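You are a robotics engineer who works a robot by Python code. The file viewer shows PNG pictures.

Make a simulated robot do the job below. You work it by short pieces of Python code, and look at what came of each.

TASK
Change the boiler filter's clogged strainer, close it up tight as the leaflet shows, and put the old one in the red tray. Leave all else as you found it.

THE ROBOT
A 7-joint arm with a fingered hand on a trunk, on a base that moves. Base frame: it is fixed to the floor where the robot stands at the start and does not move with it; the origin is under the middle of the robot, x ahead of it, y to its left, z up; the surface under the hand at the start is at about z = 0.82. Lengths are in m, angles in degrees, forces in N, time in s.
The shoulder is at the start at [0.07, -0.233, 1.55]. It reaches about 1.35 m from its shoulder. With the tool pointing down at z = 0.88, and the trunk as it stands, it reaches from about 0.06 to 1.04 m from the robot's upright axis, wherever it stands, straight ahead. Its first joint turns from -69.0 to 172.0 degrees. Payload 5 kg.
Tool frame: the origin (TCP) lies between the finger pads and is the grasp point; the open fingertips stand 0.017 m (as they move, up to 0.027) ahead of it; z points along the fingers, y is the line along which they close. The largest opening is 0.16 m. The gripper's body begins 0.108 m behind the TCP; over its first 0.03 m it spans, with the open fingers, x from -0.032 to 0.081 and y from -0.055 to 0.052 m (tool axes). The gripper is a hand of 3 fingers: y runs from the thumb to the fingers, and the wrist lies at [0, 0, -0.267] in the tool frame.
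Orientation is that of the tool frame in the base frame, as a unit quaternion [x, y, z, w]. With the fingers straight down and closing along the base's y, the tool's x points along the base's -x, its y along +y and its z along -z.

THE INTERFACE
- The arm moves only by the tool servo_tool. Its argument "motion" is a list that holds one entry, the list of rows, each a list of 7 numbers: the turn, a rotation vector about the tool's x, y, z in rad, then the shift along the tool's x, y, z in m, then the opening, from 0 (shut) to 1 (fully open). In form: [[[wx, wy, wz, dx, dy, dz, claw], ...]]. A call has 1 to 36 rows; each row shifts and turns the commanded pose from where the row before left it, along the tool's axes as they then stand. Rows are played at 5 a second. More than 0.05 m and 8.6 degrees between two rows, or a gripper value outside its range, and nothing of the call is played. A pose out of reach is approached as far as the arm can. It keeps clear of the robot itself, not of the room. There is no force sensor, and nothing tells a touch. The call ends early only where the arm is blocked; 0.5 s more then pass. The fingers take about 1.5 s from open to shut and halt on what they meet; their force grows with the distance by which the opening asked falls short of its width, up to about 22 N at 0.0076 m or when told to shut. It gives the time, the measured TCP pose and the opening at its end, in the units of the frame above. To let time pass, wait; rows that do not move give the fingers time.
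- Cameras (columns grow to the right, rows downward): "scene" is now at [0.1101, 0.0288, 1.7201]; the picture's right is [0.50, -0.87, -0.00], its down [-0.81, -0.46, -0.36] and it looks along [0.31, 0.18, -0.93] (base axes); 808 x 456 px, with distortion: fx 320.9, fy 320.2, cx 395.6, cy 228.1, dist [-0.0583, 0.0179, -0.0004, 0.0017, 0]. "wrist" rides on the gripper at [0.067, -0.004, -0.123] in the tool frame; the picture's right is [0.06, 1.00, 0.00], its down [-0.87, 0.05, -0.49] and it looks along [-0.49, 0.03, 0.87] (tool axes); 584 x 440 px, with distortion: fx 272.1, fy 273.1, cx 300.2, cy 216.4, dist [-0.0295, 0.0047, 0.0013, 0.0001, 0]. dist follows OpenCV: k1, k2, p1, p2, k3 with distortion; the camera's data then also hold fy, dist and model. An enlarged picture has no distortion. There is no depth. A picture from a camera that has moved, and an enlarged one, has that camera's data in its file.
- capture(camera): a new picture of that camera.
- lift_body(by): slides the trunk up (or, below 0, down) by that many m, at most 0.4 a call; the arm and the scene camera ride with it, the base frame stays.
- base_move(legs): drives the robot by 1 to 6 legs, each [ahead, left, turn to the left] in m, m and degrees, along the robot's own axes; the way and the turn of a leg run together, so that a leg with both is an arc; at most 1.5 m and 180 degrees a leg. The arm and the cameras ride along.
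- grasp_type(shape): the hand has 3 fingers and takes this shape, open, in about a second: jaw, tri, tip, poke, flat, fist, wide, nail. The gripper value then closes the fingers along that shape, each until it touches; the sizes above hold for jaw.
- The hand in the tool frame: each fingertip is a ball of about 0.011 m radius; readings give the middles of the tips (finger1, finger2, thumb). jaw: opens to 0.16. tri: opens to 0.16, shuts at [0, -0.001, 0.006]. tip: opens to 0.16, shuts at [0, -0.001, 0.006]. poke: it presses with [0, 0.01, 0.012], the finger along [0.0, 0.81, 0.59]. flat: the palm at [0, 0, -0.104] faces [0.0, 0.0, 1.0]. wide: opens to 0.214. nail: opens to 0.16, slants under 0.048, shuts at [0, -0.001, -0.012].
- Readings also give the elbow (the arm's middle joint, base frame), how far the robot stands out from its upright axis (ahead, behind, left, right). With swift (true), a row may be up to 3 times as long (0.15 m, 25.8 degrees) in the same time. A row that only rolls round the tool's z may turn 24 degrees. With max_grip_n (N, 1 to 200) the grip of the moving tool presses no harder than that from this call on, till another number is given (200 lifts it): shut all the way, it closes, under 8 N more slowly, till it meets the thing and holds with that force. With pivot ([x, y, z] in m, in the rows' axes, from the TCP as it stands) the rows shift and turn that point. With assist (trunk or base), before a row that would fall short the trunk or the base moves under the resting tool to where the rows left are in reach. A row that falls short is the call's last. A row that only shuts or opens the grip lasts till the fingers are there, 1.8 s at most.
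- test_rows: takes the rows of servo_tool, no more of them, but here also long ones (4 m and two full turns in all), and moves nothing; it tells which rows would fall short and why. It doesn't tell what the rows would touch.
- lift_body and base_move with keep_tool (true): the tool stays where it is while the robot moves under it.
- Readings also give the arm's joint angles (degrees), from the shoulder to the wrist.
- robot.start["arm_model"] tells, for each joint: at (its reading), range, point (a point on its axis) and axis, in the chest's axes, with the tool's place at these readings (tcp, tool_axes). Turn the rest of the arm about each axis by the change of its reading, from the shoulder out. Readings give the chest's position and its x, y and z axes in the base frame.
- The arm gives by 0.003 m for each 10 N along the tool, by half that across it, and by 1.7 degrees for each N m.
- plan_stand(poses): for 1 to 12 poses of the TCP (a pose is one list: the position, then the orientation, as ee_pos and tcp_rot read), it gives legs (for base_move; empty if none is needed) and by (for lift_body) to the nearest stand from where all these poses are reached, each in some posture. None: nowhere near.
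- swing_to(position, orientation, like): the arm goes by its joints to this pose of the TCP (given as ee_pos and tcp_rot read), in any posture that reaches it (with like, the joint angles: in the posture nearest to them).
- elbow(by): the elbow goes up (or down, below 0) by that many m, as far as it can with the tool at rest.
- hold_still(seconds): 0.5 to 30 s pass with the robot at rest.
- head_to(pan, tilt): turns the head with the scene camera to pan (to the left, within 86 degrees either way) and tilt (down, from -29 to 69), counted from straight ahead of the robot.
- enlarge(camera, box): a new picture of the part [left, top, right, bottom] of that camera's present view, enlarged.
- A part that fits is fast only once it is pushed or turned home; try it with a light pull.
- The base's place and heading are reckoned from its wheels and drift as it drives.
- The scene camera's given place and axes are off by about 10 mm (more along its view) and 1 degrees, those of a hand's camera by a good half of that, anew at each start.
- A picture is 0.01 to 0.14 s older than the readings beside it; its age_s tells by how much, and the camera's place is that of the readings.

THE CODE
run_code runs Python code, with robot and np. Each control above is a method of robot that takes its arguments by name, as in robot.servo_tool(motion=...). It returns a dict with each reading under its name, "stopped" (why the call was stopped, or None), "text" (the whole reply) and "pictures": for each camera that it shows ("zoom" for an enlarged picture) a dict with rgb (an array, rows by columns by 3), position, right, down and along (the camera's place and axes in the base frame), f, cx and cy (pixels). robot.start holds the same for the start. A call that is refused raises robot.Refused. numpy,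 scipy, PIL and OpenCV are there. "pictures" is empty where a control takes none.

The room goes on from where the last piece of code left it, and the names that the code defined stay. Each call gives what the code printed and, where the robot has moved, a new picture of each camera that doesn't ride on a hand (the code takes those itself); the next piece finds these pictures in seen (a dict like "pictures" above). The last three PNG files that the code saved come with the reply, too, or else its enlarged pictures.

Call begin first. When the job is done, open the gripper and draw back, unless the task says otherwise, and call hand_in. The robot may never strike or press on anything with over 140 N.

Request:
begin()

```text
The code runs in /workdir/runs/start0.
time_s: 0.0
ee_pos: [0.7951, 0.0891, 0.9975]
tcp_rot: [0.0, 1.0, 0.001, 0.0]
finger_gap: 0.1599
shape: jaw
fingertips: [[0.0157, 0.0897, 0.0073], [-0.0149, 0.0891, 0.007], [0.0005, -0.0924, 0.0042]]
joint angles: [27.0, -11.0, -22.3, 86.7, 1.9, -115.5, -67.0]
elbow: [0.3516, -0.1119, 1.0782]
trunk travel left (down, up): [-0.94, 0.0]
robot x, y, heading: [0.0005, 0.0, 0.1]
stands out: [0.856, 0.28, 0.28, 0.316]
chest position: [0.0065, -0.0026, 1.5497]
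chest axes: [[1.0, 0.0, -0.0041], [0.0, 1.0, 0.001], [0.0041, -0.001, 1.0]]
head pan, tilt: [29.9, 68.8]
at 0 s; pictures: scene
```

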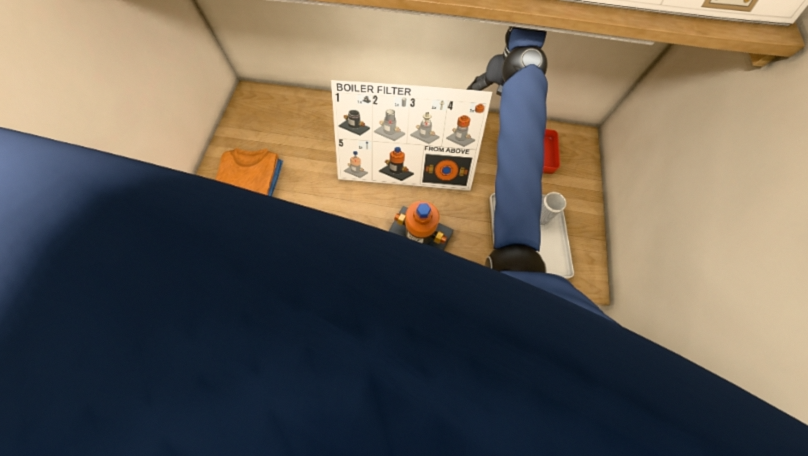

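```python
from PIL import Image
import json
print({k:(v if k not in('pictures',) else list(v.keys())) for k,v in robot.start.items()})
def save(p,name):
    Image.fromarray(np.asarray(p['rgb']).astype(np.uint8)).save(name)
r=robot.enlarge(camera='scene',box=[325,70,500,200]); save(r['pictures']['zoom'],'a.png')
print({k:v for k,v in r['pictures']['zoom'].items() if k!='rgb'}, r['pictures']['zoom']['rgb'].shape)
r=robot.enlarge(camera='scene',box=[370,170,600,300]); save(r['pictures']['zoom'],'b.png')
r=robot.capture(camera='wrist'); save(r['pictures']['wrist'],'c.png')
```

```text
{'stopped': None, 'text': 'time_s: 0.0\nee_pos: [0.7951, 0.0891, 0.9975]\ntcp_rot: [0.0, 1.0, 0.001, 0.0]\nfinger_gap: 0.1599\nshape: jaw\nfingertips: [[0.0157, 0.0897, 0.0073], [-0.0149, 0.0891, 0.007], [0.0005, -0.0924, 0.0042]]\njoint angles: [27.0, -11.0, -22.3, 86.7, 1.9, -115.5, -67.0]\nelbow: [0.3516, -0.1119, 1.0782]\ntrunk travel left (down, up): [-0.94, 0.0]\nrobot x, y, heading: [0.0005, 0.0, 0.1]\nstands out: [0.856, 0.28, 0.28, 0.316]\nchest position: [0.0065, -0.0026, 1.5497]\nchest axes: [[1.0, 0.0, -0.0041], [0.0, 1.0, 0.001], [0.0041, -0.001, 1.0]]\nhead pan, tilt: [29.9, 68.8]', 'time_s': 0.0, 'ee_pos': [0.7951, 0.0891, 0.9975], 'tcp_rot': [0.0, 1.0, 0.001, 0.0], 'finger_gap': 0.1599, 'shape': 'jaw', 'fingertips': [[0.0157, 0.0897, 0.0073], [-0.0149, 0.0891, 0.007], [0.0005, -0.0924, 0.0042]], 'joint angles': [27.0, -11.0, -22.3, 86.7, 1.9, -115.5, -67.0], 'elbow': [0.3516, -0.1119, 1.0782], 'trunk travel left (down, up)': [-0.94, 0.0], 'robot x, y, heading': [0.0005, 0.0, 0.1], 'stands out': [0.856, 0.28, 0.28, 0.316], 'chest position': [0.0065, -0.0026, 1.5497], 'chest axes': [[1.0, 0.0, -0.0041], [0.0, 1.0, 0.001], [0.0041, -0.001, 1.0]], 'head pan, tilt': [29.9, 68.8], 'pictures':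 ['scene', 'wrist'], 'arm_model': {'at': [27.01, -10.97, -22.26, 86.7, 1.86, -115.45, -66.99], 'range': [[-66.0, 170.0], [-23.0, 147.0], [-147.0, 147.0], [2.0, 144.0], [-84.0, 84.0], [-115.0, 115.0], [-172.0, 172.0]], 'point': [[0.0637, -0.1437, 0.0009], [0.0637, -0.2316, 0.001], [0.1394, -0.1997, -0.1461], [0.3458, -0.1113, -0.4709], [0.7065, 0.0574, -0.3198], [0.7844, 0.0907, -0.2786], [0.7849, 0.0906, -0.3336]], 'axis': [[0.0, -1.0, 0.001], [-0.8891, -0.0005, -0.4577], [0.4493, 0.1894, -0.8731], [0.4174, -0.9085, 0.0178], [0.4032, 0.1676, -0.8996], [0.3908, -0.9204, 0.0037], [0.0084, -0.0004, -1.0]], 'slides': [False, False, False, False, False, False, False], 'tcp': [0.7867, 0.0906, -0.5454], 'tool_axes': [[-1.0, -0.0001, -0.0084], [0.0, 1.0, -0.0004], [0.0084, -0.0004, -1.0]]}}
{'position': array([0.1101, 0.0288, 1.7201]), 'right': array([ 0.4986, -0.8668, -0.0029]), 'down': array([-0.8099, -0.4646, -0.3582]), 'along': array([ 0.3091,  0.1809, -0.9337]), 'f': 1098.7, 'cx': 345.5, 'cy': 551.6, 'age_s': 0.028} (455, 808, 3)
at 0 s; pictures: a.png, b.png, c.png
```

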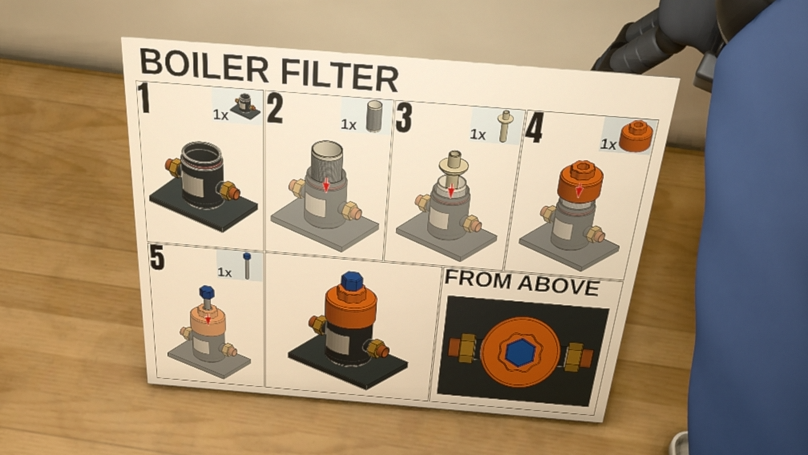

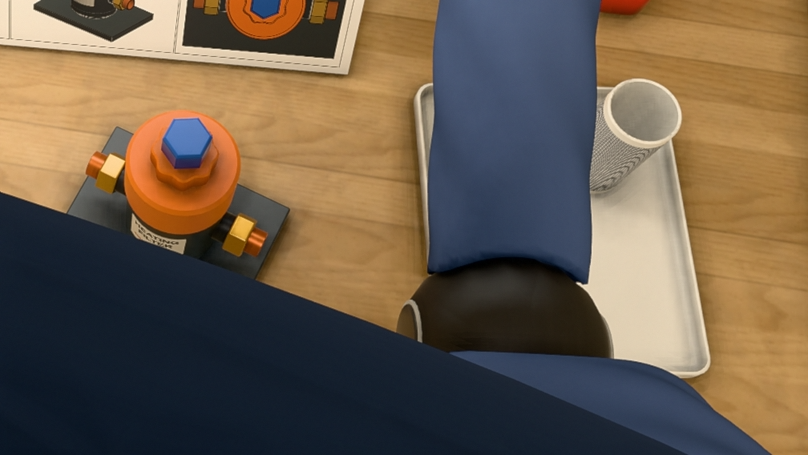

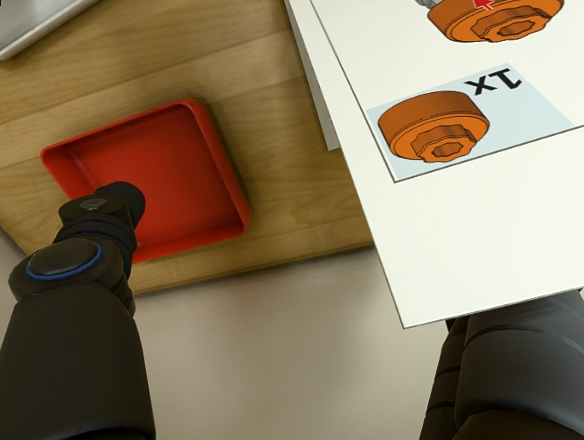

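```python
r=robot.enlarge(camera='scene',box=[330,88,412,145]); save(r['pictures']['zoom'],'a.png')
r=robot.enlarge(camera='scene',box=[405,92,495,148]); save(r['pictures']['zoom'],'b.png')
r=robot.enlarge(camera='scene',box=[335,135,480,195]); save(r['pictures']['zoom'],'c.png')
```

```text
at 0 s; pictures: a.png, b.png, c.png
```

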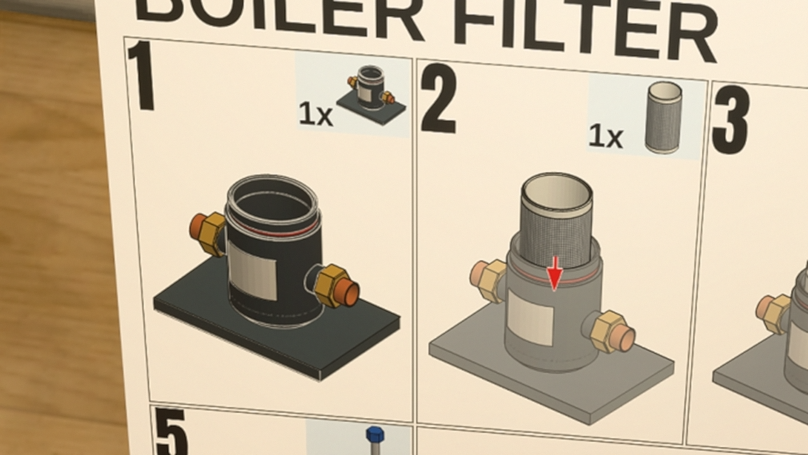

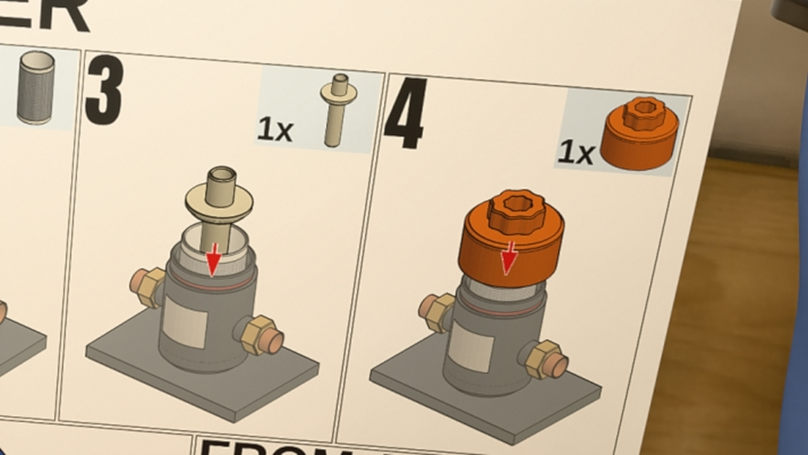

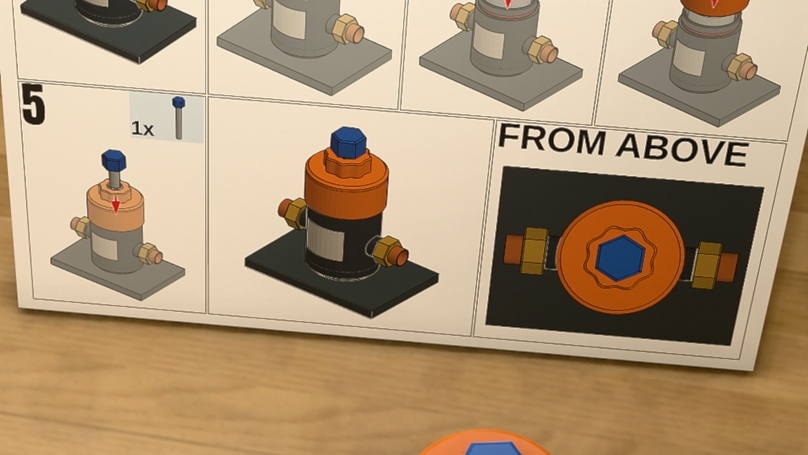

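```python
import cv2
from scipy.spatial.transform import Rotation as Rot
np.set_printoptions(precision=4,suppress=True)
def ray(p,u,v):
    if p.get('dist') is not None:
        K=np.array([[p['f'],0,p['cx']],[0,p.get('fy',p['f']),p['cy']],[0,0,1]])
        x,y=cv2.undistortPoints(np.array([[[u,v]]],float),K,np.array(p['dist'],float))[0,0]
    else:
        x,y=(u-p['cx'])/p['f'],(v-p['cy'])/p.get('fy',p['f'])
    d=np.array(p['right'])*x+np.array(p['down'])*y+np.array(p['along'])
    return np.array(p['position']),d/np.linalg.norm(d)
def onz(p,u,v,z):
    o,d=ray(p,u,v); return o+d*(z-o[2])/d[2]
def proj(p,X):
    X=np.atleast_2d(X)-np.array(p['position'])
    c=np.stack([X@p['right'],X@p['down'],X@p['along']],1)
    K=np.array([[p['f'],0,p['cx']],[0,p.get('fy',p['f']),p['cy']],[0,0,1]])
    dist=np.array(p['dist'],float) if p.get('dist') is not None else np.zeros(5)
    return cv2.projectPoints(c,np.zeros(3),np.zeros(3),K,dist)[0][:,0]
def tri(obs):
    A=np.zeros((3,3));b=np.zeros(3)
    rs=[ray(*o) for o in obs]
    for o,d in rs:
        M=np.eye(3)-np.outer(d,d);A+=M;b+=M@o
    X=np.linalg.solve(A,b)
    return X,[np.linalg.norm(np.cross(X-o,d)) for o,d in rs]
S0=robot.start['pictures']['scene']; W0=robot.start['pictures']['wrist']
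print({k:v for k,v in S0.items() if k!='rgb'})
print({k:v for k,v in W0.items() if k!='rgb'})
for n,(u,v) in dict(cL=(240,80),cR=(600,127),fR=(609,303),leafL=(338,180),leafR=(471,190),base=(453,231),tray=(573,277),red=(557,170),strainer=(544,222)).items():
    print(n,onz(S0,u,v,0.82))
r=robot.head_to(pan=20,tilt=35); S1=r['pictures']['scene']; save(S1,'a.png')
r=robot.head_to(pan=0,tilt=62); S2=r['pictures']['scene']; save(S2,'b.png')
```

```text
{'position': array([0.1101, 0.0288, 1.7201]), 'right': array([ 0.4986, -0.8668, -0.0029]), 'down': array([-0.8099, -0.4646, -0.3582]), 'along': array([ 0.3091,  0.1809, -0.9337]), 'f': 320.9, 'cx': 395.6, 'cy': 228.1, 'fy': 320.2, 'dist': array([-0.0583,  0.0179, -0.0004,  0.0017,  0.    ]), 'model': 'radial', 'age_s': 0.028}
{'position': array([0.7281, 0.0842, 1.1191]), 'right': array([-0.0624,  0.9981,  0.0028]), 'down': array([0.8684, 0.053 , 0.4931]), 'along': array([ 0.4919,  0.0332, -0.87  ]), 'f': 272.1, 'cx': 300.2, 'cy': 216.4, 'fy': 273.1, 'dist': array([-0.0295,  0.0047,  0.0013,  0.0001,  0.    ]), 'model': 'radial', 'age_s': 0.043}
cL [0.6352 1.0121 0.82  ]
cR [ 1.0932 -0.2276  0.82  ]
fR [ 0.5101 -0.4293  0.82  ]
leafL [0.4595 0.4457 0.82  ]
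leafR [0.6383 0.0613 0.82  ]
base [0.4855 0.0494 0.82  ]
tray [ 0.5307 -0.3143  0.82  ]
red [ 0.8473 -0.1527  0.82  ]
strainer [ 0.6506 -0.1796  0.82  ]
Traceback (most recent call last):
  File "code3", line 33, in <module>
    r=robot.head_to(pan=20,tilt=35); S1=r['pictures']['scene']; save(S1,'a.png')
                                        ~~~~~~~~~~~~~^^^^^^^^^
KeyError: 'scene'
at 1 s; pictures: scene
```

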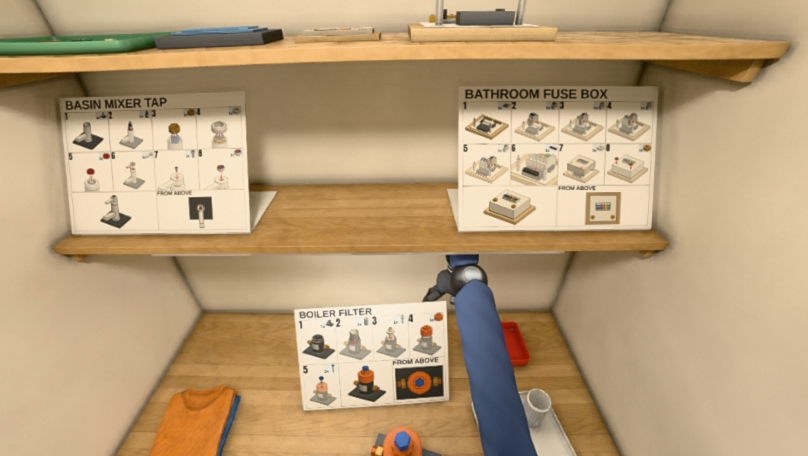

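```python
S1=seen['scene']
th=np.radians(20.3); A=np.array([np.cos(th),np.sin(th),0]); B=np.array([-np.sin(th),np.cos(th),0])
def ab(X): return np.array([X@A,X@B,X[2]])
def onplane(p,u,v,n,c):
    o,d=ray(p,u,v); return o+d*(c-o@n)/(d@n)
print({k:v for k,v in S1.items() if k!='rgb'})
print('corner',ab(onz(S1,203,312,.82)),ab(onz(S1,552,311,.82)))
print('shelf R',ab(onplane(S1,668,240,B,-0.593)),ab(onplane(S1,666,250,B,-0.593)),'shelf L',ab(onplane(S1,54,243,B,0.729)),ab(onplane(S1,56,254,B,0.729)))
print('shelf back',ab(onplane(S1,350,184,A,0.947)))
print('tcp',ab(np.array([0.7951, 0.0891, 0.9975])),'elbow',ab(np.array([0.3516, -0.1119, 1.0782])))
print('leaf',ab(onz(S1,303,410,.82)),ab(onz(S1,449,400,.82)))
r=robot.enlarge(camera='scene',box=[380,220,560,330]); save(r['pictures']['zoom'],'a.png')
r=robot.head_to(pan=0,tilt=60); S2=robot.capture(camera='scene')['pictures']['scene']
```

```text
{'position': array([0.1515, 0.0326, 1.769 ]), 'right': array([ 0.3434, -0.9392, -0.0023]), 'down': array([-0.5425, -0.1963, -0.8168]), 'along': array([ 0.7667,  0.2817, -0.5769]), 'f': 320.9, 'cx': 395.6, 'cy': 228.1, 'fy': 320.2, 'dist': array([-0.0583,  0.0179, -0.0004,  0.0017,  0.    ]), 'model': 'radial', 'age_s': 0.046}
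corner [0.9459 0.7128 0.82  ] [ 0.9473 -0.6145  0.82  ]
shelf R [ 0.6688 -0.593   1.3713] [ 0.6606 -0.593   1.3509] shelf L [0.6848 0.729  1.3568] [0.6739 0.729  1.3344]
shelf back [0.947  0.102  1.3587]
tcp [ 0.7766 -0.1923  0.9975] elbow [ 0.2909 -0.2269  1.0782]
leaf [0.5888 0.2458 0.82  ] [ 0.618 -0.178  0.82 ]
at 3 s; pictures: scene, a.png
```

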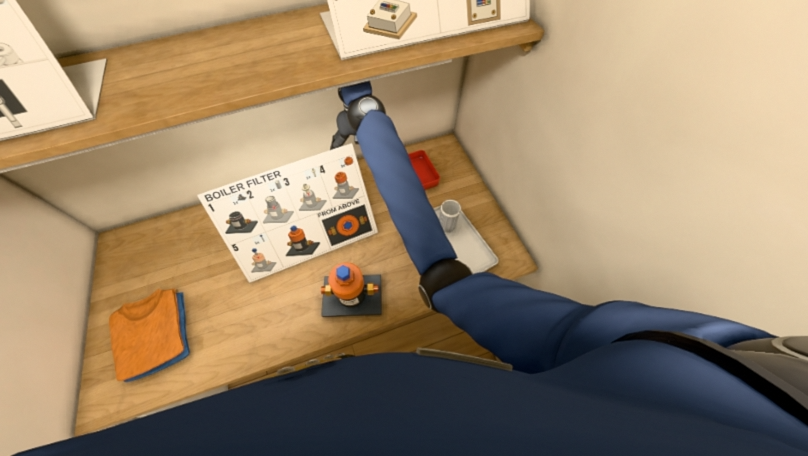

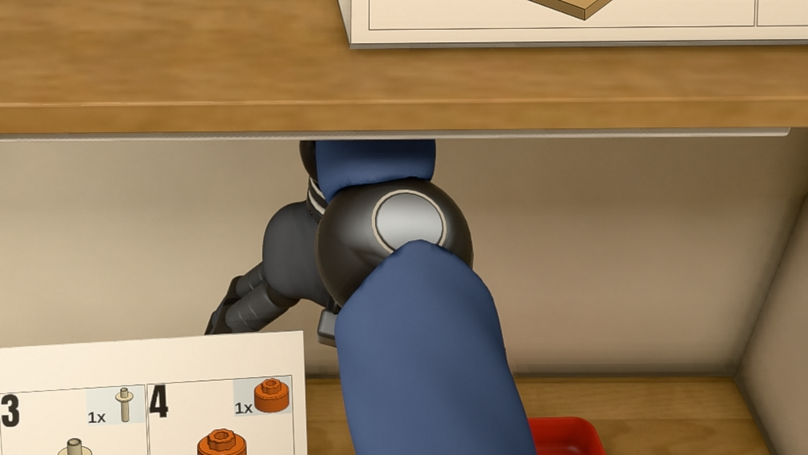

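```python
X,e=tri([(W0,404,328),(S0,491,92),(S2,353,143)]);print('leaf top R',X,ab(X),e)
X,e=tri([(W0,190,98),(S0,557,170)]);print('red',X,ab(X),e)
r=robot.enlarge(camera='scene',box=[300,240,420,330]); Z1=r['pictures']['zoom']; save(Z1,'a.png')
r=robot.enlarge(camera='scene',box=[380,130,560,290]); Z2=r['pictures']['zoom']; save(Z2,'b.png')
print({k:v for k,v in S2.items() if k!='rgb'})
for n,(u,v) in dict(plateFL=(321,316),plateFR=(382,313),plateBR=(381,275),plateBL=(324,277)).items():
    print(n,onz(S2,u,v,0.83),ab(onz(S2,u,v,0.83)))
```

```text
leaf top R [0.8021 0.1258 1.0545] [ 0.796  -0.1603  1.0545] [np.float64(0.0038505964130951965), np.float64(0.006068625619840127), np.float64(0.005147813171408986)]
red [ 0.7775 -0.0786  0.8638] [ 0.7019 -0.3435  0.8638] [np.float64(0.06653343203169344), np.float64(0.06653343203169343)]
{'position': array([ 0.1312, -0.0019,  1.7304]), 'right': array([-0.0011, -1.    , -0.001 ]), 'down': array([-0.8685,  0.0015, -0.4957]), 'along': array([ 0.4958,  0.0003, -0.8685]), 'f': 320.9, 'cx': 395.6, 'cy': 228.1, 'fy': 320.2, 'dist': array([-0.0583,  0.0179, -0.0004,  0.0017,  0.    ]), 'model': 'radial', 'age_s': 0.03}
plateFL [0.3601 0.2089 0.83  ] [0.4102 0.071  0.83  ]
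plateFR [0.3692 0.0372 0.83  ] [ 0.3592 -0.0933  0.83  ]
plateBR [0.4837 0.0422 0.83  ] [ 0.4683 -0.1282  0.83  ]
plateBL [0.477  0.2125 0.83  ] [0.5211 0.0339 0.83  ]
at 3 s; pictures: a.png, b.png
```

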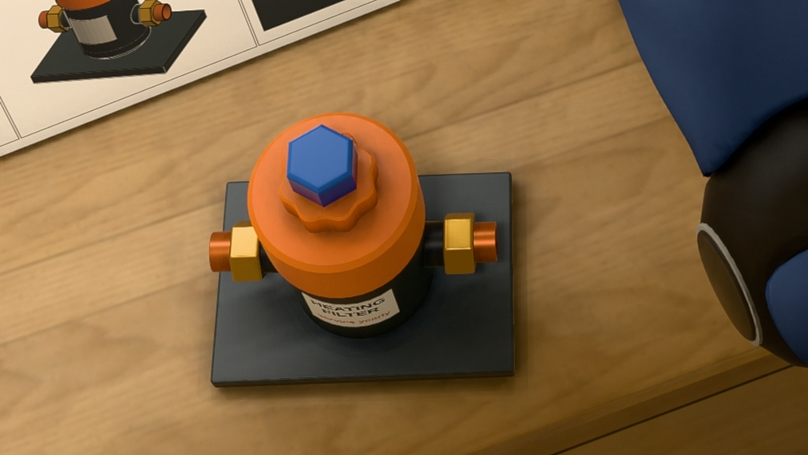

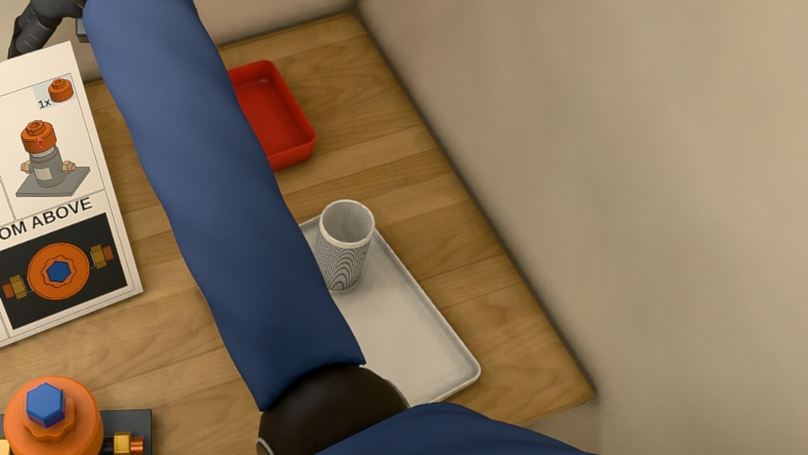

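```python
ST={'last':robot.start,'claw':1.0}
def upd(r):
    if 'ee_pos' in r: ST['last']=r
    return r
def pose():
    r=ST['last']; return np.array(r['ee_pos']),Rot.from_quat(r['tcp_rot'])
def show(r=None):
    r=r or ST['last']
    R=Rot.from_quat(r['tcp_rot']).as_matrix()
    print('t',r['time_s'],'pos',r['ee_pos'],'ab',ab(np.array(r['ee_pos'])),'z',R[:,2],'yaw',round(yaw_of(R),1),'gap',r['finger_gap'],'\n   q',r['joint angles'],'elbow',r['elbow'],'stopped',r['stopped'])
def yaw_of(R):
    # angle of the tool's y from base +y, counter-clockwise seen from above
    return np.degrees(np.arctan2(-R[0,1],R[1,1]))
def Rdown(yaw): return Rot.from_euler('z',yaw,degrees=True)*Rot.from_quat([0,1,0,0])
def rows_between(p0,R0,p1,R1,claw,step=0.02,astep=6):
    dr=(R0.inv()*R1).as_rotvec()
    n=int(max(1,np.ceil(np.linalg.norm(p1-p0)/step),np.ceil(np.degrees(np.linalg.norm(dr))/astep)))
    rows=[];R=R0
    for i in range(n):
        d=R.inv().apply((p1-p0)/n)
        rows.append([*map(float,dr/n),*map(float,d),float(claw)])
        R=R*Rot.from_rotvec(dr/n)
    return rows
def play(rows,**kw):
    for i in range(0,len(rows),36):
        r=upd(robot.servo_tool(motion=[rows[i:i+36]],**kw))
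        if r['stopped']: print('STOP',r['stopped']); break
    return r
def goto(p=None,R=None,claw=None,step=0.02,astep=6,quiet=False,**kw):
    p0,R0=pose()
    if claw is not None: ST['claw']=claw
    rows=rows_between(p0,R0,p0 if p is None else np.array(p,float),R0 if R is None else R,ST['claw'],step,astep)
    r=play(rows,**kw)
    if not quiet: show(r)
    return r
def wrist(name=None):
    p=robot.capture(camera='wrist')['pictures']['wrist']
    if name: save(p,name)
    return p
def scene(name=None):
    p=robot.capture(camera='scene')['pictures']['scene']
    if name: save(p,name)
    return p
def zoom(cam,box,name=None):
    p=robot.enlarge(camera=cam,box=[int(round(x)) for x in box])['pictures']['zoom']
    if name: save(p,name)
    return p
p,R=pose()
r=goto(p-0.03*B+0.008*A+[0,0,-0.003],step=0.01)
print(r['text'])
p,R=pose()
r=goto(p-0.09*B,step=0.015)
W1=wrist('a.png')
```

```text
t 4.5 pos [0.8129, 0.063, 0.9945] ab [ 0.7843 -0.2229  0.9945] z [ 0.     0.004 -1.   ] yaw -0.0 gap 0.1599 
   q [27.8, -10.4, -19.9, 85.6, 1.2, -114.9, -68.8] elbow [0.3574, -0.1193, 1.0822] stopped None
time_s: 4.5
ee_pos: [0.8129, 0.063, 0.9945]
tcp_rot: [0.0, 1.0, 0.002, 0.0]
finger_gap: 0.1599
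shape: jaw
fingertips: [[0.0157, 0.0897, 0.0073], [-0.0149, 0.0891, 0.007], [0.0005, -0.0924, 0.0042]]
joint angles: [27.8, -10.4, -19.9, 85.6, 1.2, -114.9, -68.8]
elbow: [0.3574, -0.1193, 1.0822]
joints allow a turn about the tool's z of: [250.0, -10.0]
trunk travel left (down, up): [-0.94, 0.0]
robot x, y, heading: [0.0005, 0.0, 0.1]
stands out: [0.873, 0.28, 0.28, 0.315]
chest position: [0.0067, -0.0028, 1.5497]
chest axes: [[1.0, 0.0, -0.0042], [0.0, 1.0, 0.0011], [0.0042, -0.0011, 1.0]]
head pan, tilt: [-0.1, 60.1]
t 6.1 pos [0.8423, -0.0195, 0.9952] ab [ 0.7832 -0.3105  0.9952] z [-0.002  0.004 -1.   ] yaw -0.0 gap 0.16 
   q [28.7, -8.0, -13.1, 85.4, -0.9, -114.9, -73.8] elbow [0.367, -0.1486, 1.0781] stopped None
at 6 s; pictures: scene, a.png
```

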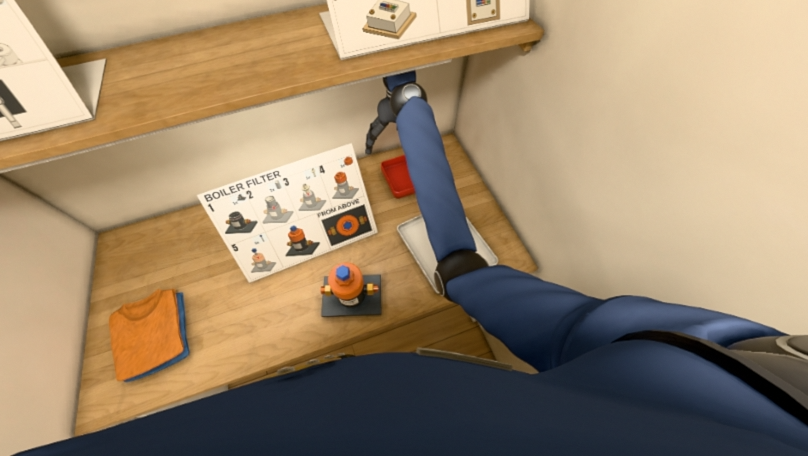

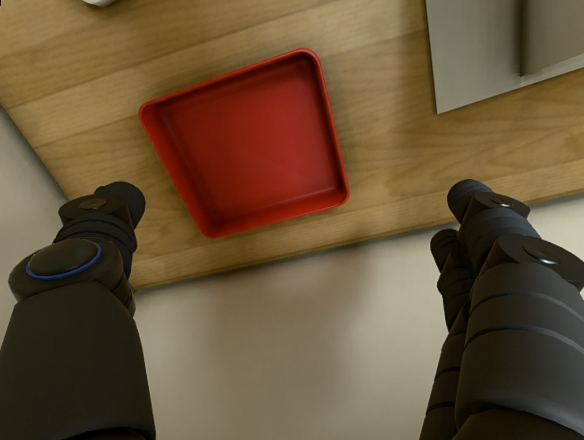

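```python
for a,b in [((196,98),(314,49)),((41,151),(139,107)),((250,229),(349,204))]:
    X,e=tri([(W0,*a),(W1,*b)]);print('red',X,ab(X),np.round(e,4))
p,R=pose()
r=goto(p-0.12*A,step=0.02)
W2=wrist('a.png')
p,R=pose()
r=goto(p-0.12*A,step=0.02)
W3=wrist('b.png')
```

```text
red [ 0.7627 -0.0124  0.8401] [ 0.7111 -0.2762  0.8401] [0. 0.]
red [ 0.8175 -0.1684  0.8563] [ 0.7083 -0.4416  0.8563] [0.0001 0.0001]
red [0.9048 0.0375 0.849 ] [ 0.8616 -0.2787  0.849 ] [0.0031 0.0031]
t 7.0 pos [0.8247, -0.0253, 0.9936] ab [ 0.7647 -0.3098  0.9936] z [ 0.008  0.004 -1.   ] yaw -0.1 gap 0.16 
   q [26.6, -7.9, -12.5, 88.5, -3.2, -115.5, -72.5] elbow [0.3501, -0.1456, 1.072] stopped None
t 7.4 pos [0.8212, -0.0266, 0.9935] ab [ 0.761  -0.3099  0.9935] z [ 0.008  0.006 -1.   ] yaw -0.1 gap 0.16 
   q [26.2, -7.8, -12.5, 89.2, -3.2, -115.7, -72.5] elbow [0.3472, -0.1493, 1.0672] stopped None
at 7 s; pictures: scene, a.png, b.png
```

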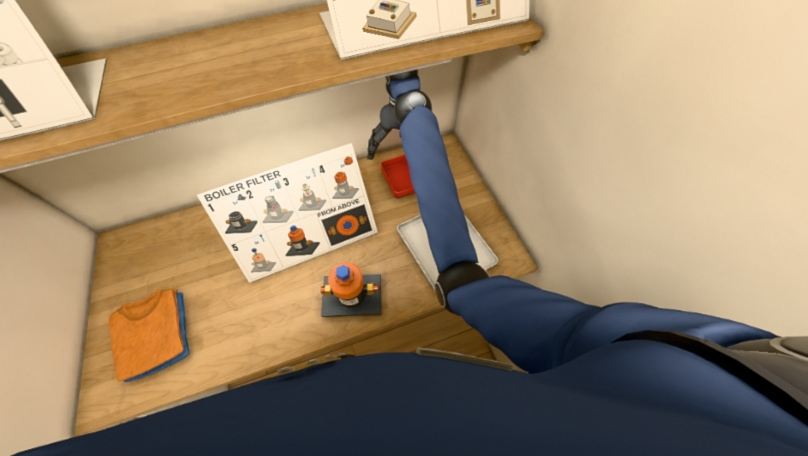

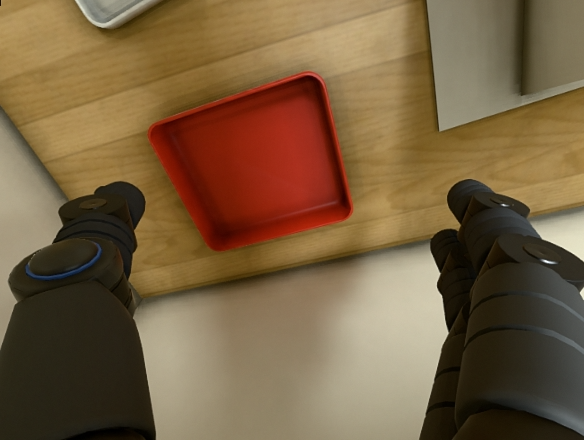

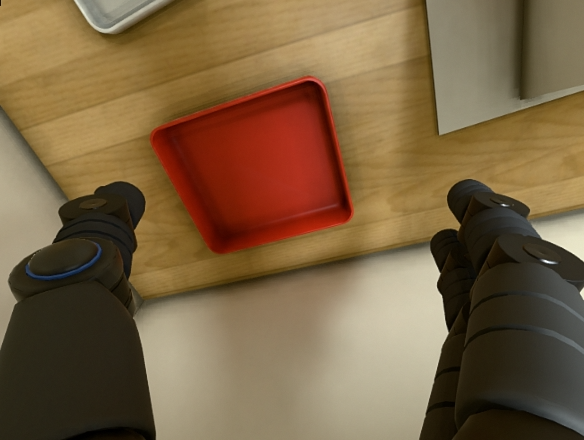

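```python
print(r['text'])
AM=robot.start['arm_model']
q0=np.array(AM['at']); PT=np.array(AM['point']); AX=np.array(AM['axis']); AX=AX/np.linalg.norm(AX,axis=1)[:,None]
RNG=np.array(AM['range'])
def fk_chest(q):
    R=np.eye(3);t=np.zeros(3);pts=[]
    for i in range(7):
        pts.append(R@PT[i]+t)
        Ri=Rot.from_rotvec(AX[i]*np.radians(q[i]-q0[i])).as_matrix()
        t=R@(PT[i]-Ri@PT[i])+t; R=R@Ri
    return R@np.array(AM['tcp'])+t, R@np.array(AM['tool_axes']).T, np.array(pts)
def fk(q,cp=None,cR=None):
    L=ST['last']
    cp=np.array(L['chest position']) if cp is None else cp
    cR=np.array(L['chest axes']).T if cR is None else cR
    p,R,pts=fk_chest(q); return cR@p+cp,cR@R,pts@cR.T+cp
p_,R_,pts=fk(r['joint angles']);print(p_,R_,pts,sep='\n')
p,R=pose()
t=robot.test_rows(motion=[rows_between(p,R,p-0.24*A,R,1.0,step=0.02)]);print(t['text'])
```

```text
time_s: 7.4
ee_pos: [0.8212, -0.0266, 0.9935]
tcp_rot: [0.001, 1.0, 0.003, 0.004]
finger_gap: 0.16
shape: jaw
fingertips: [[0.015, 0.0895, 0.006], [-0.0161, 0.0909, 0.0062], [0.0005, -0.0924, 0.0042]]
joint angles: [26.2, -7.8, -12.5, 89.2, -3.2, -115.7, -72.5]
elbow: [0.3472, -0.1493, 1.0672]
out of reach, approached as far as the arm can: row 1 (row 1: joint 6 at its end (1 is at the shoulder); short by 0.016 m and 0.0 degrees)
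joints allow a turn about the tool's z of: [250.0, -100.0]
trunk travel left (down, up): [-0.94, 0.0]
robot x, y, heading: [0.0005, 0.0, 0.1]
stands out: [0.877, 0.28, 0.28, 0.314]
chest position: [0.005, -0.0028, 1.5493]
chest axes: [[1.0, 0.0, -0.0039], [0.0, 1.0, 0.0016], [0.0039, -0.0016, 1.0]]
head pan, tilt: [-0.1, 60.1]
[ 0.8155 -0.027   0.9981]
[[-1.     -0.0003  0.0132]
 [-0.0003  1.      0.003 ]
 [-0.0132  0.003  -1.    ]]
[[ 0.0687 -0.1465  1.5497]
 [ 0.0687 -0.2344  1.5497]
 [ 0.1424 -0.2115  1.3999]
 [ 0.3469 -0.1499  1.0678]
 [ 0.7316 -0.0532  1.2228]
 [ 0.812  -0.0278  1.2649]
 [ 0.8127 -0.0277  1.2099]]
would fall short: row 1, 2, 3, 4, 5, 6, 7, 8, 9, 10, 11, 12 (row 1: joint 6 at its end (1 is at the shoulder); short by 0.016 m and 0.0 degrees; another posture of the arm reaches the last pose; with assist the robot looks for a place from which the rows are in reach)
fingertips at the last pose, as now bent (base frame): [[0.582, -0.022, 0.987], [0.612, -0.022, 0.987], [0.597, -0.204, 0.988]]
at 7 s; pictures: scene
```

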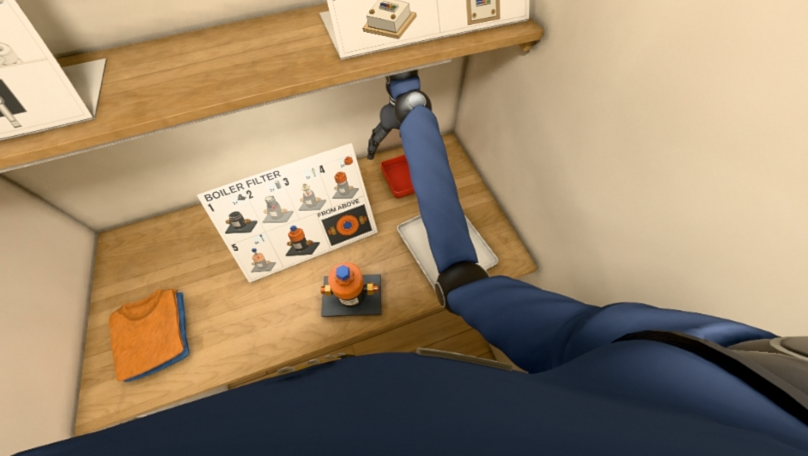

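```python
from scipy.optimize import least_squares
def ik(p,R,qs,cp=None,cR=None,q2=None,w=0.0):
    Rm=R.as_matrix()
    def f(q):
        pp,RR,pts=fk(q,cp,cR)
        e=[*(pp-p)*100,*(Rot.from_matrix(RR.T@Rm).as_rotvec()*30)]
        if q2 is not None: e.append((q[1]-q2)*0.1)
        e+=list((q-qs)*(w+1e-4))
        return np.array(e)
    s=least_squares(f,np.clip(qs,RNG[:,0]+.01,RNG[:,1]-.01),bounds=(RNG[:,0],RNG[:,1]))
    return s.x,np.linalg.norm(f(s.x)[:6])
qn=np.array(ST['last']['joint angles'])
for name,P in [('now',[0.82,-0.03,0.995]),('tray',[0.6,-0.17,1.0]),('trayLow',[0.55,-0.22,0.88]),('filt',[0.42,0.125,0.96]),('filtHi',[0.42,0.125,1.13])]:
    print(name)
    q=qn.copy()
    for q2 in [0,15,30,45,60,75]:
        q,e=ik(np.array(P),Rdown(0),q,q2=q2)
        pts=fk(q)[2]
        print('  ',np.round(q),round(e,2),'elbow',np.round(ab(pts[3]),3))
```

```text
now
   [  27.   -4.  -18.   88.   10. -115.  -81.] 0.52 elbow [ 0.274 -0.292  1.07 ]
   [  28.   -2.  -23.   88.   21. -115.  -88.] 0.89 elbow [ 0.274 -0.316  1.073]
   [  29.   -0.  -26.   88.   27. -115.  -91.] 1.21 elbow [ 0.274 -0.329  1.076]
   [  30.    1.  -28.   88.   32. -115.  -94.] 1.49 elbow [ 0.274 -0.339  1.078]
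   [  30.    1.  -30.   88.   35. -115.  -96.] 1.76 elbow [ 0.274 -0.347  1.079]
   [  30.    2.  -31.   88.   38. -115.  -97.] 2.01 elbow [ 0.274 -0.353  1.081]
tray
   [   1.   -0.   -7.  122.    0. -115.  -83.] 4.87 elbow [ 0.027 -0.254  0.989]
   [   1.    5.  -12.  122.    9. -115.  -86.] 4.92 elbow [ 0.018 -0.297  0.99 ]
   [   3.    9.  -17.  122.   17. -115.  -88.] 5.06 elbow [ 0.013 -0.338  0.996]
   [   4.   13.  -21.  122.   25. -115.  -90.] 5.26 elbow [ 0.01  -0.376  1.003]
   [   5.   17.  -26.  123.   32. -115.  -92.] 5.52 elbow [ 0.011 -0.41   1.013]
   [   7.   20.  -30.  123.   38. -115.  -93.] 5.8 elbow [ 0.013 -0.441  1.023]
trayLow
   [  -5.   -0.   -1.  117.   -0. -112.  -88.] 0.0 elbow [-0.029 -0.238  0.987]
   [  -2.   15.  -19.  116.   35. -114. -103.] 0.0 elbow [-0.045 -0.375  1.003]
   [   2.   22.  -29.  116.   52. -115. -109.] 0.47 elbow [-0.036 -0.441  1.023]
   [   4.   25.  -34.  116.   58. -115. -111.] 1.02 elbow [-0.031 -0.469  1.034]
   [   5.   27.  -38.  116.   64. -115. -112.] 1.5 elbow [-0.026 -0.491  1.044]
   [   7.   29.  -41.  116.   68. -115. -113.] 1.94 elbow [-0.021 -0.51   1.054]
filt
   [  -2.    1.  -45.  122.   -1. -115.  -44.] 2.87 elbow [-0.009 -0.232  0.987]
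   [   2.    5.  -51.  122.    9. -115.  -47.] 2.92 elbow [ 0.014 -0.278  0.989]
   [   5.    8.  -56.  122.   18. -115.  -50.] 3.07 elbow [ 0.035 -0.313  0.994]
   [   8.   10.  -60.  123.   25. -115.  -52.] 3.25 elbow [ 0.053 -0.339  0.999]
   [  11.   12.  -63.  123.   30. -115.  -53.] 3.43 elbow [ 0.068 -0.359  1.005]
   [  13.   13.  -66.  123.   34. -115.  -54.] 3.6 elbow [ 0.08  -0.374  1.011]
filtHi
   [  -2.    1.  -45.  136.   -1. -115.  -44.] 11.72 elbow [-0.002 -0.231  0.987]
   [   3.    5.  -51.  136.    8. -115.  -45.] 11.74 elbow [ 0.023 -0.282  0.99 ]
   [   7.    9.  -56.  136.   16. -115.  -46.] 11.79 elbow [ 0.049 -0.326  0.997]
   [  11.   12.  -61.  137.   23. -115.  -46.] 11.85 elbow [ 0.075 -0.364  1.008]
   [  15.   14.  -65.  137.   29. -115.  -47.] 11.93 elbow [ 0.099 -0.395  1.02 ]
   [  19.   16.  -69.  137.   34. -115.  -47.] 12.0 elbow [ 0.121 -0.42   1.033]
at 7 s; pictures: none, as the robot has not moved
```

```python
rng=np.random.default_rng(0)
def allsol(P,R,cp=None,cR=None,n=25):
    out=[]
    for i in range(n):
        qs=RNG[:,0]+rng.random(7)*(RNG[:,1]-RNG[:,0])
        q,e=ik(np.array(P),R,qs,cp,cR)
        if e<0.05: out.append(q)
    return sorted(out,key=lambda q:q[1])
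for name,P in [('filt',[0.42,0.125,0.9]),('filtHi',[0.42,0.125,1.13]),('trayLow',[0.55,-0.22,0.88])]:
    print(name)
    for q in allsol(P,Rdown(0),n=14):
        print('  ',np.round(q),'elbow',np.round(ab(fk(q)[2][3]),3))
robot.head_to(pan=-80,tilt=35); scene('a.png')
robot.head_to(pan=85,tilt=35); scene('b.png')
r=upd(robot.head_to(pan=10,tilt=60))
```

```text
filt
   [  65.    7. -104.  113.  -84.  -29.  107.] elbow [ 0.446 -0.452  1.306]
   [  65.    7. -104.  113.  -84.  -29.  107.] elbow [ 0.446 -0.452  1.306]
filtHi
   [ 134.  -20. -137.  130.  -18.    3.  132.] elbow [ 0.425 -0.174  1.892]
   [ 101.    2. -108.  129.  -69.   -3.  125.] elbow [ 0.51  -0.42   1.643]
   [ 89.   4. -98. 128. -84.  -5. 123.] elbow [ 0.508 -0.445  1.538]
trayLow
   [  82.   41. -123.  115.  -56.  -21.   70.] elbow [ 0.272 -0.72   1.467]
   [  77.   44. -115.  115.  -62.  -23.   68.] elbow [ 0.247 -0.727  1.433]
   [ 49.  46. -77. 113. -84. -32.  62.] elbow [ 0.153 -0.71   1.284]
   [ 61.  47. -94. 114. -74. -28.  64.] elbow [ 0.19  -0.727  1.349]
   [ 55.  47. -86. 114. -79. -30.  63.] elbow [ 0.171 -0.72   1.317]
at 14 s; pictures: scene, a.png, b.png
```

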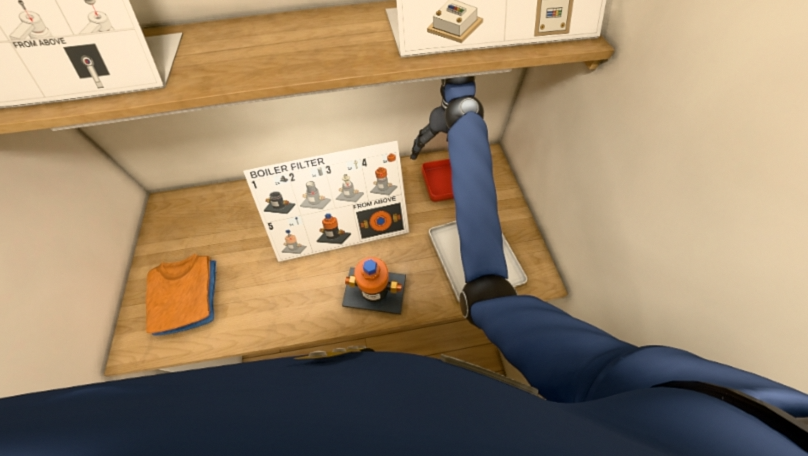

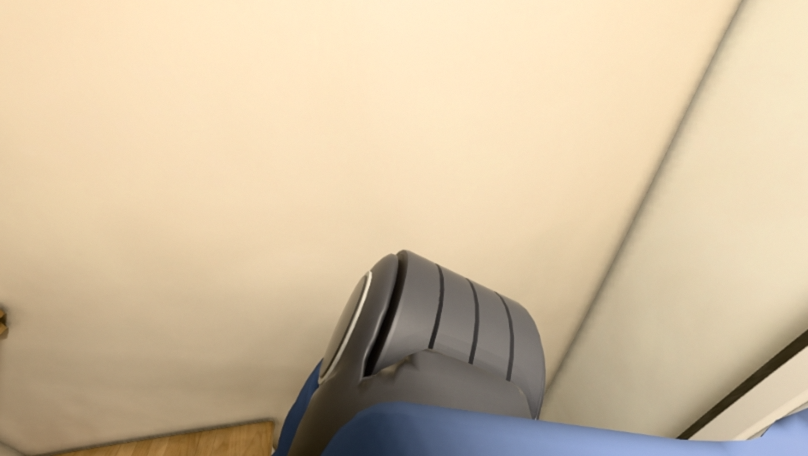

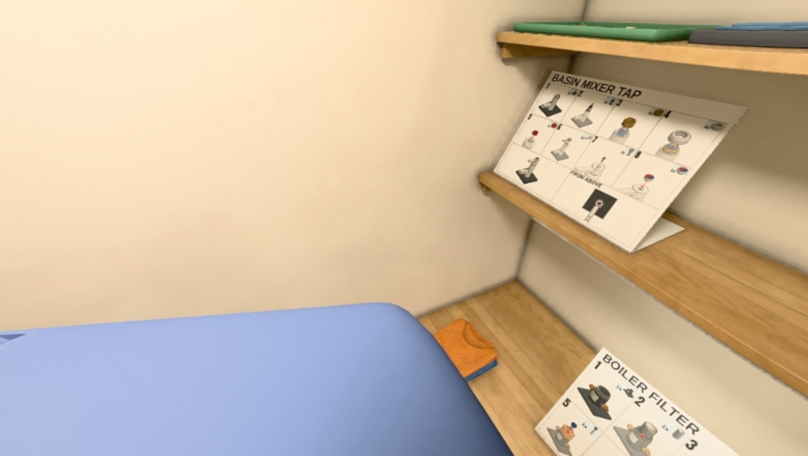

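```python
robot.head_to(pan=-80,tilt=35); S3=scene()
for uv in [(744,2),(640,205),(560,365)]:
    print(ab(onplane(S3,*uv,B,-0.605)))
print('counter front',ab(onz(S3,274,421,0.82)))
robot.head_to(pan=-86,tilt=15); S4=scene('a.png')
robot.head_to(pan=86,tilt=15); S5=scene('b.png')
r=upd(robot.head_to(pan=10,tilt=60))
```

```text
[-0.6    -0.605   1.7845]
[-0.5994 -0.605   1.4188]
[-0.6126 -0.605   0.7977]
counter front [ 0.2948 -0.5808  0.82  ]
at 22 s; pictures: scene, a.png, b.png
```

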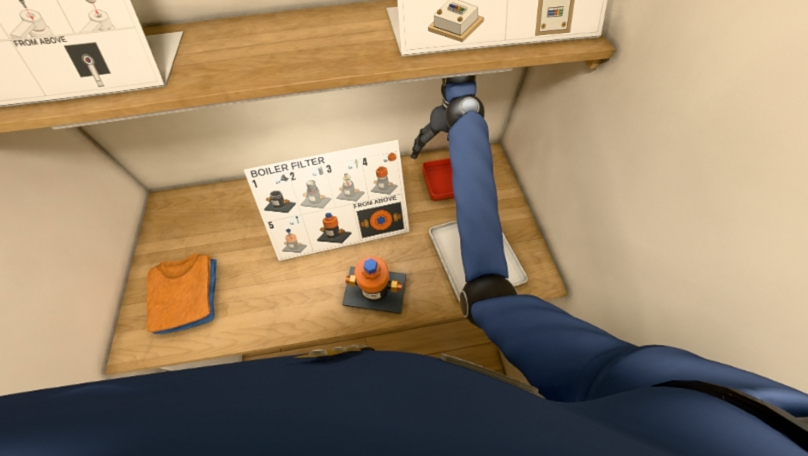

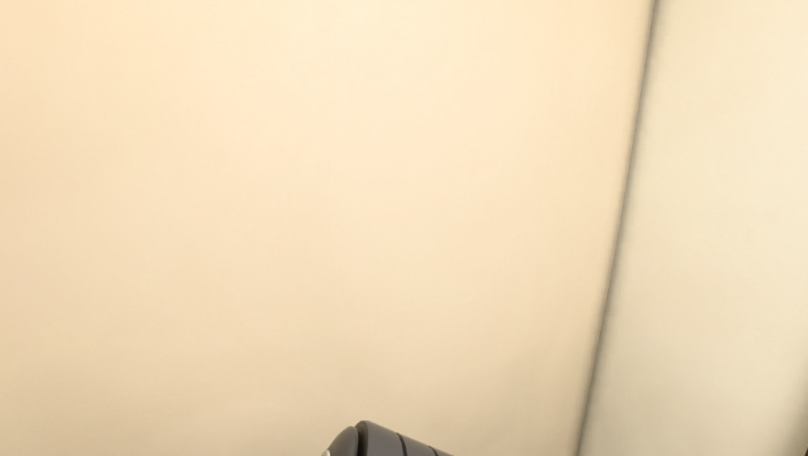

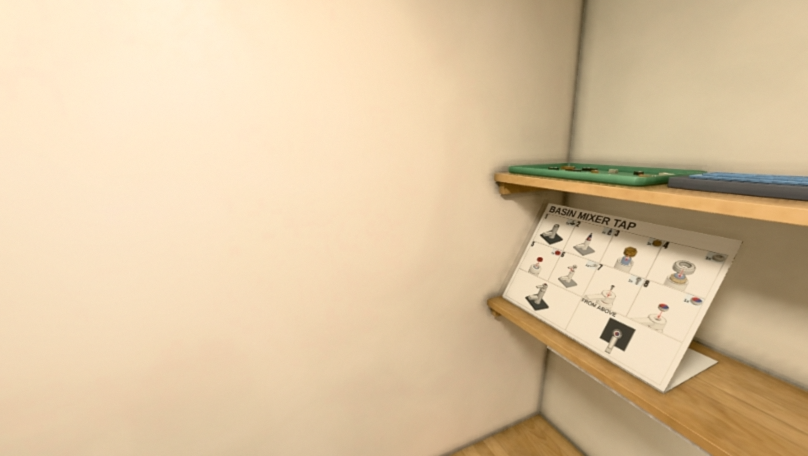

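```python
def xy(a,b,z=0): return a*A+b*B+np.array([0,0,z])
def zrange(P,cp,cR,yaw=0):
    q=qn.copy(); ok=[]
    for z in np.arange(0.84,1.22,0.02):
        q,e=ik(np.array([P[0],P[1],z]),Rdown(yaw),q,cp,cR)
        if e<0.05: ok.append((z,q.copy()))
    return ok
for (a,b,h) in [(-0.25,0,0),(-0.25,0.2,0),(-0.25,0.36,0),(-0.25,0.36,-15),(-0.25,0.36,-30),(-0.25,0.2,-30),(-0.25,0.1,-30)]:
    cR=Rot.from_euler('z',h,degrees=True).as_matrix(); cp=xy(a,b,1.55)
    s=''
    for name,P in [('filt',xy(0.437,-0.029)),('new',xy(0.56,-0.39)),('park',xy(0.42,-0.38)),('red',xy(0.78,-0.36))]:
        ok=zrange(P,cp,cR)
        s+=f' {name} '+(f'{ok[0][0]:.2f}-{ok[-1][0]:.2f} q3 {ok[0][1][2]:.0f}' if ok else 'none')
    print(a,b,h,s)
```

```text
-0.25 0 0  filt 0.84-0.96 q3 -36 new 0.84-1.02 q3 -8 park 0.84-0.94 q3 -7 red 1.06-1.20 q3 -4
-0.25 0.2 0  filt 0.84-0.94 q3 -20 new 0.84-1.08 q3 3 park 0.84-0.98 q3 8 red none
-0.25 0.36 0  filt 0.84-0.94 q3 -6 new 0.84-1.18 q3 5 park 0.84-1.04 q3 16 red none
-0.25 0.36 -15  filt 0.84-0.98 q3 -19 new 0.98-1.20 q3 -2 park 0.84-1.10 q3 0 red none
-0.25 0.36 -30  filt 0.84-1.02 q3 -31 new none park 0.84-1.18 q3 -11 red none
-0.25 0.2 -30  filt 0.84-1.02 q3 -43 new 0.96-1.20 q3 -15 park 0.84-1.08 q3 -19 red none
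-0.25 0.1 -30  filt 0.98-0.98 q3 -66 new none park 0.84-1.04 q3 -25 red none
at 22 s; pictures: none, as the robot has not moved
```

```python
def ik5(p,R,qs,cp,cR,q5):
    Rm=R.as_matrix()
    def f(q):
        pp,RR,pts=fk(q,cp,cR)
        return np.array([*(pp-p)*100,*(Rot.from_matrix(RR.T@Rm).as_rotvec()*30),(q[4]-q5)*0.02])
    s=least_squares(f,np.clip(qs,RNG[:,0]+.01,RNG[:,1]-.01),bounds=(RNG[:,0],RNG[:,1]))
    return s.x,np.linalg.norm(f(s.x)[:6])
qu=np.array([80,30,-110,110,-65,-20,80.])
for (a,b,h) in [(-0.1,0.25,20),(-0.15,0.3,0),(-0.1,0.33,0)]:
    cR=Rot.from_euler('z',h,degrees=True).as_matrix(); cp=xy(a,b,1.55)
    print('stand',a,b,h)
    for name,P in [('filt',xy(0.437,-0.029,0.92)),('filtHi',xy(0.437,-0.029,1.14)),('new',xy(0.56,-0.39,0.9)),('newHi',xy(0.52,-0.39,1.05)),('park',xy(0.42,-0.38,0.85))]:
        for q5 in [-80,-55]:
            q,e=ik5(P,Rdown(0),qu,cp,cR,q5)
            print('  ',name,np.round(q),round(e,2),'elbow',np.round(ab(fk(q,cp,cR)[2][3]),2))
```

```text
stand -0.1 0.25 20
   filt [ 56.  53. -83. 118. -80. -27.  81.] 0.0 elbow [ 0.27 -0.41  1.35]
   filt [  88.   47. -128.  119.  -55.  -19.   86.] 0.0 elbow [ 0.36 -0.38  1.52]
   filtHi [  96.   56. -105.  132.  -80.   -4.   95.] 0.0 elbow [ 0.31 -0.43  1.58]
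   filtHi [ 121.   45. -141.  133.  -55.   -1.   98.] 0.0 elbow [ 0.33 -0.36  1.74]
   new [ 36.  62. -46.  81. -80. -21.  28.] 0.0 elbow [ 0.15 -0.47  1.34]
   new [  84.   65. -119.   86.  -55.   -0.   41.] 0.0 elbow [ 0.22 -0.48  1.5 ]
   newHi [ 66.  76. -77.  97. -80.  -7.  40.] 0.0 elbow [ 0.12 -0.52  1.49]
   newHi [ 118.   69. -147.  100.  -59.    5.   48.] 0.0 elbow [ 0.17 -0.5   1.63]
   park [  3.  62. -16.  95. -80. -29.  27.] 0.0 elbow [ 0.01 -0.47  1.28]
   park [ 56.  76. -93.  98. -55. -12.  38.] 0.0 elbow [ 0.1  -0.52  1.45]
stand -0.15 0.3 0
   filt [ 67.  32. -91. 100. -80. -21.  66.] 0.0 elbow [ 0.16 -0.35  1.36]
   filt [  89.   25. -126.  103.  -55.   -8.   75.] 0.0 elbow [ 0.24 -0.32  1.53]
   filtHi [  93.   33. -102.  113.  -80.   -1.   79.] 0.0 elbow [ 0.19 -0.37  1.58]
   filtHi [ 113.   25. -130.  115.  -55.    8.   85.] 0.0 elbow [ 0.21 -0.31  1.74]
   new [ 62.  33. -67.  52. -80. -22.  12.] 0.0 elbow [ 0.14 -0.35  1.34]
   new [  85.   32. -124.   60.  -55.   13.   34.] 0.0 elbow [ 0.2  -0.36  1.49]
   newHi [ 81.  44. -93.  73. -80.  -3.  29.] 0.0 elbow [ 0.1  -0.43  1.49]
   newHi [ 103.   37. -135.   79.  -55.   17.   43.] 0.0 elbow [ 0.15 -0.4   1.63]
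   park [ 47.  45. -58.  74. -80. -27.  18.] 0.0 elbow [ 0.   -0.4   1.28]
   park [  79.   46. -116.   79.  -55.   -1.   34.] 0.0 elbow [ 0.08 -0.44  1.46]
stand -0.1 0.33 0
   filt [ 65.  38. -90. 106. -80. -23.  66.] 0.0 elbow [ 0.17 -0.35  1.36]
   filt [  89.   31. -126.  108.  -55.  -11.   74.] 0.0 elbow [ 0.26 -0.33  1.53]
   filtHi [  94.   39. -102.  119.  -80.   -2.   80.] 0.0 elbow [ 0.2  -0.37  1.58]
   filtHi [ 115.   30. -132.  121.  -55.    5.   84.] 0.0 elbow [ 0.22 -0.31  1.74]
   new [ 60.  39. -67.  59. -80. -21.  13.] 0.0 elbow [ 0.14 -0.36  1.34]
   new [  85.   38. -123.   66.  -55.   10.   33.] 0.0 elbow [ 0.2  -0.37  1.49]
   newHi [ 80.  50. -92.  78. -80.  -4.  28.] 0.0 elbow [ 0.1  -0.42  1.49]
   newHi [ 104.   43. -136.   83.  -55.   15.   41.] 0.0 elbow [ 0.15 -0.4   1.63]
   park [ 43.  50. -54.  77. -80. -27.  16.] 0.0 elbow [ 0.   -0.39  1.28]
   park [  77.   52. -115.   82.  -55.   -3.   31.] 0.0 elbow [ 0.08 -0.43  1.46]
at 22 s; pictures: none, as the robot has not moved
```

```python
d=-0.12*A
r=upd(robot.base_move(legs=[[float(d[0]),float(d[1]),0]])); show(r); print(r['robot x, y, heading'])
def tilt_R(tilt,yaw=0,az=20.3):
    # tool down with yaw, then leaned so the fingers point toward azimuth az
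    ax=np.array([np.sin(np.radians(az)),-np.cos(np.radians(az)),0])
    return Rot.from_rotvec(ax*np.radians(tilt))*Rdown(yaw)
p,R=pose()
w=p+R.apply([0,0,-0.267]); print('wrist',ab(w))
R1=tilt_R(25); w1=w-0.16*A+[0,0,-0.005]; p1=w1+R1.apply([0,0,0.267]); print(ab(p1))
rows=rows_between(p,R,p1,R1,0.6,step=0.015,astep=2.5)
print(robot.test_rows(motion=[rows])['text'])
```

```text
t 24.2 pos [0.7075, -0.0684, 0.9936] ab [ 0.6398 -0.3096  0.9936] z [ 0.012   0.006  -0.9999] yaw 0.1 gap 0.16 
   q [26.1, -7.8, -12.5, 89.2, -3.2, -115.4, -72.5] elbow [0.2333, -0.1914, 1.0664] stopped None
[-0.1106, -0.0402, -0.1]
wrist [ 0.6363 -0.31    1.2606]
[ 0.5891 -0.31    1.0136]
every row is in reach
fingertips at the last pose, as now bent (base frame): [[0.645, 0.004, 1.015], [0.673, 0.003, 1.027], [0.664, -0.176, 0.995]]
at 24 s; pictures: scene
```

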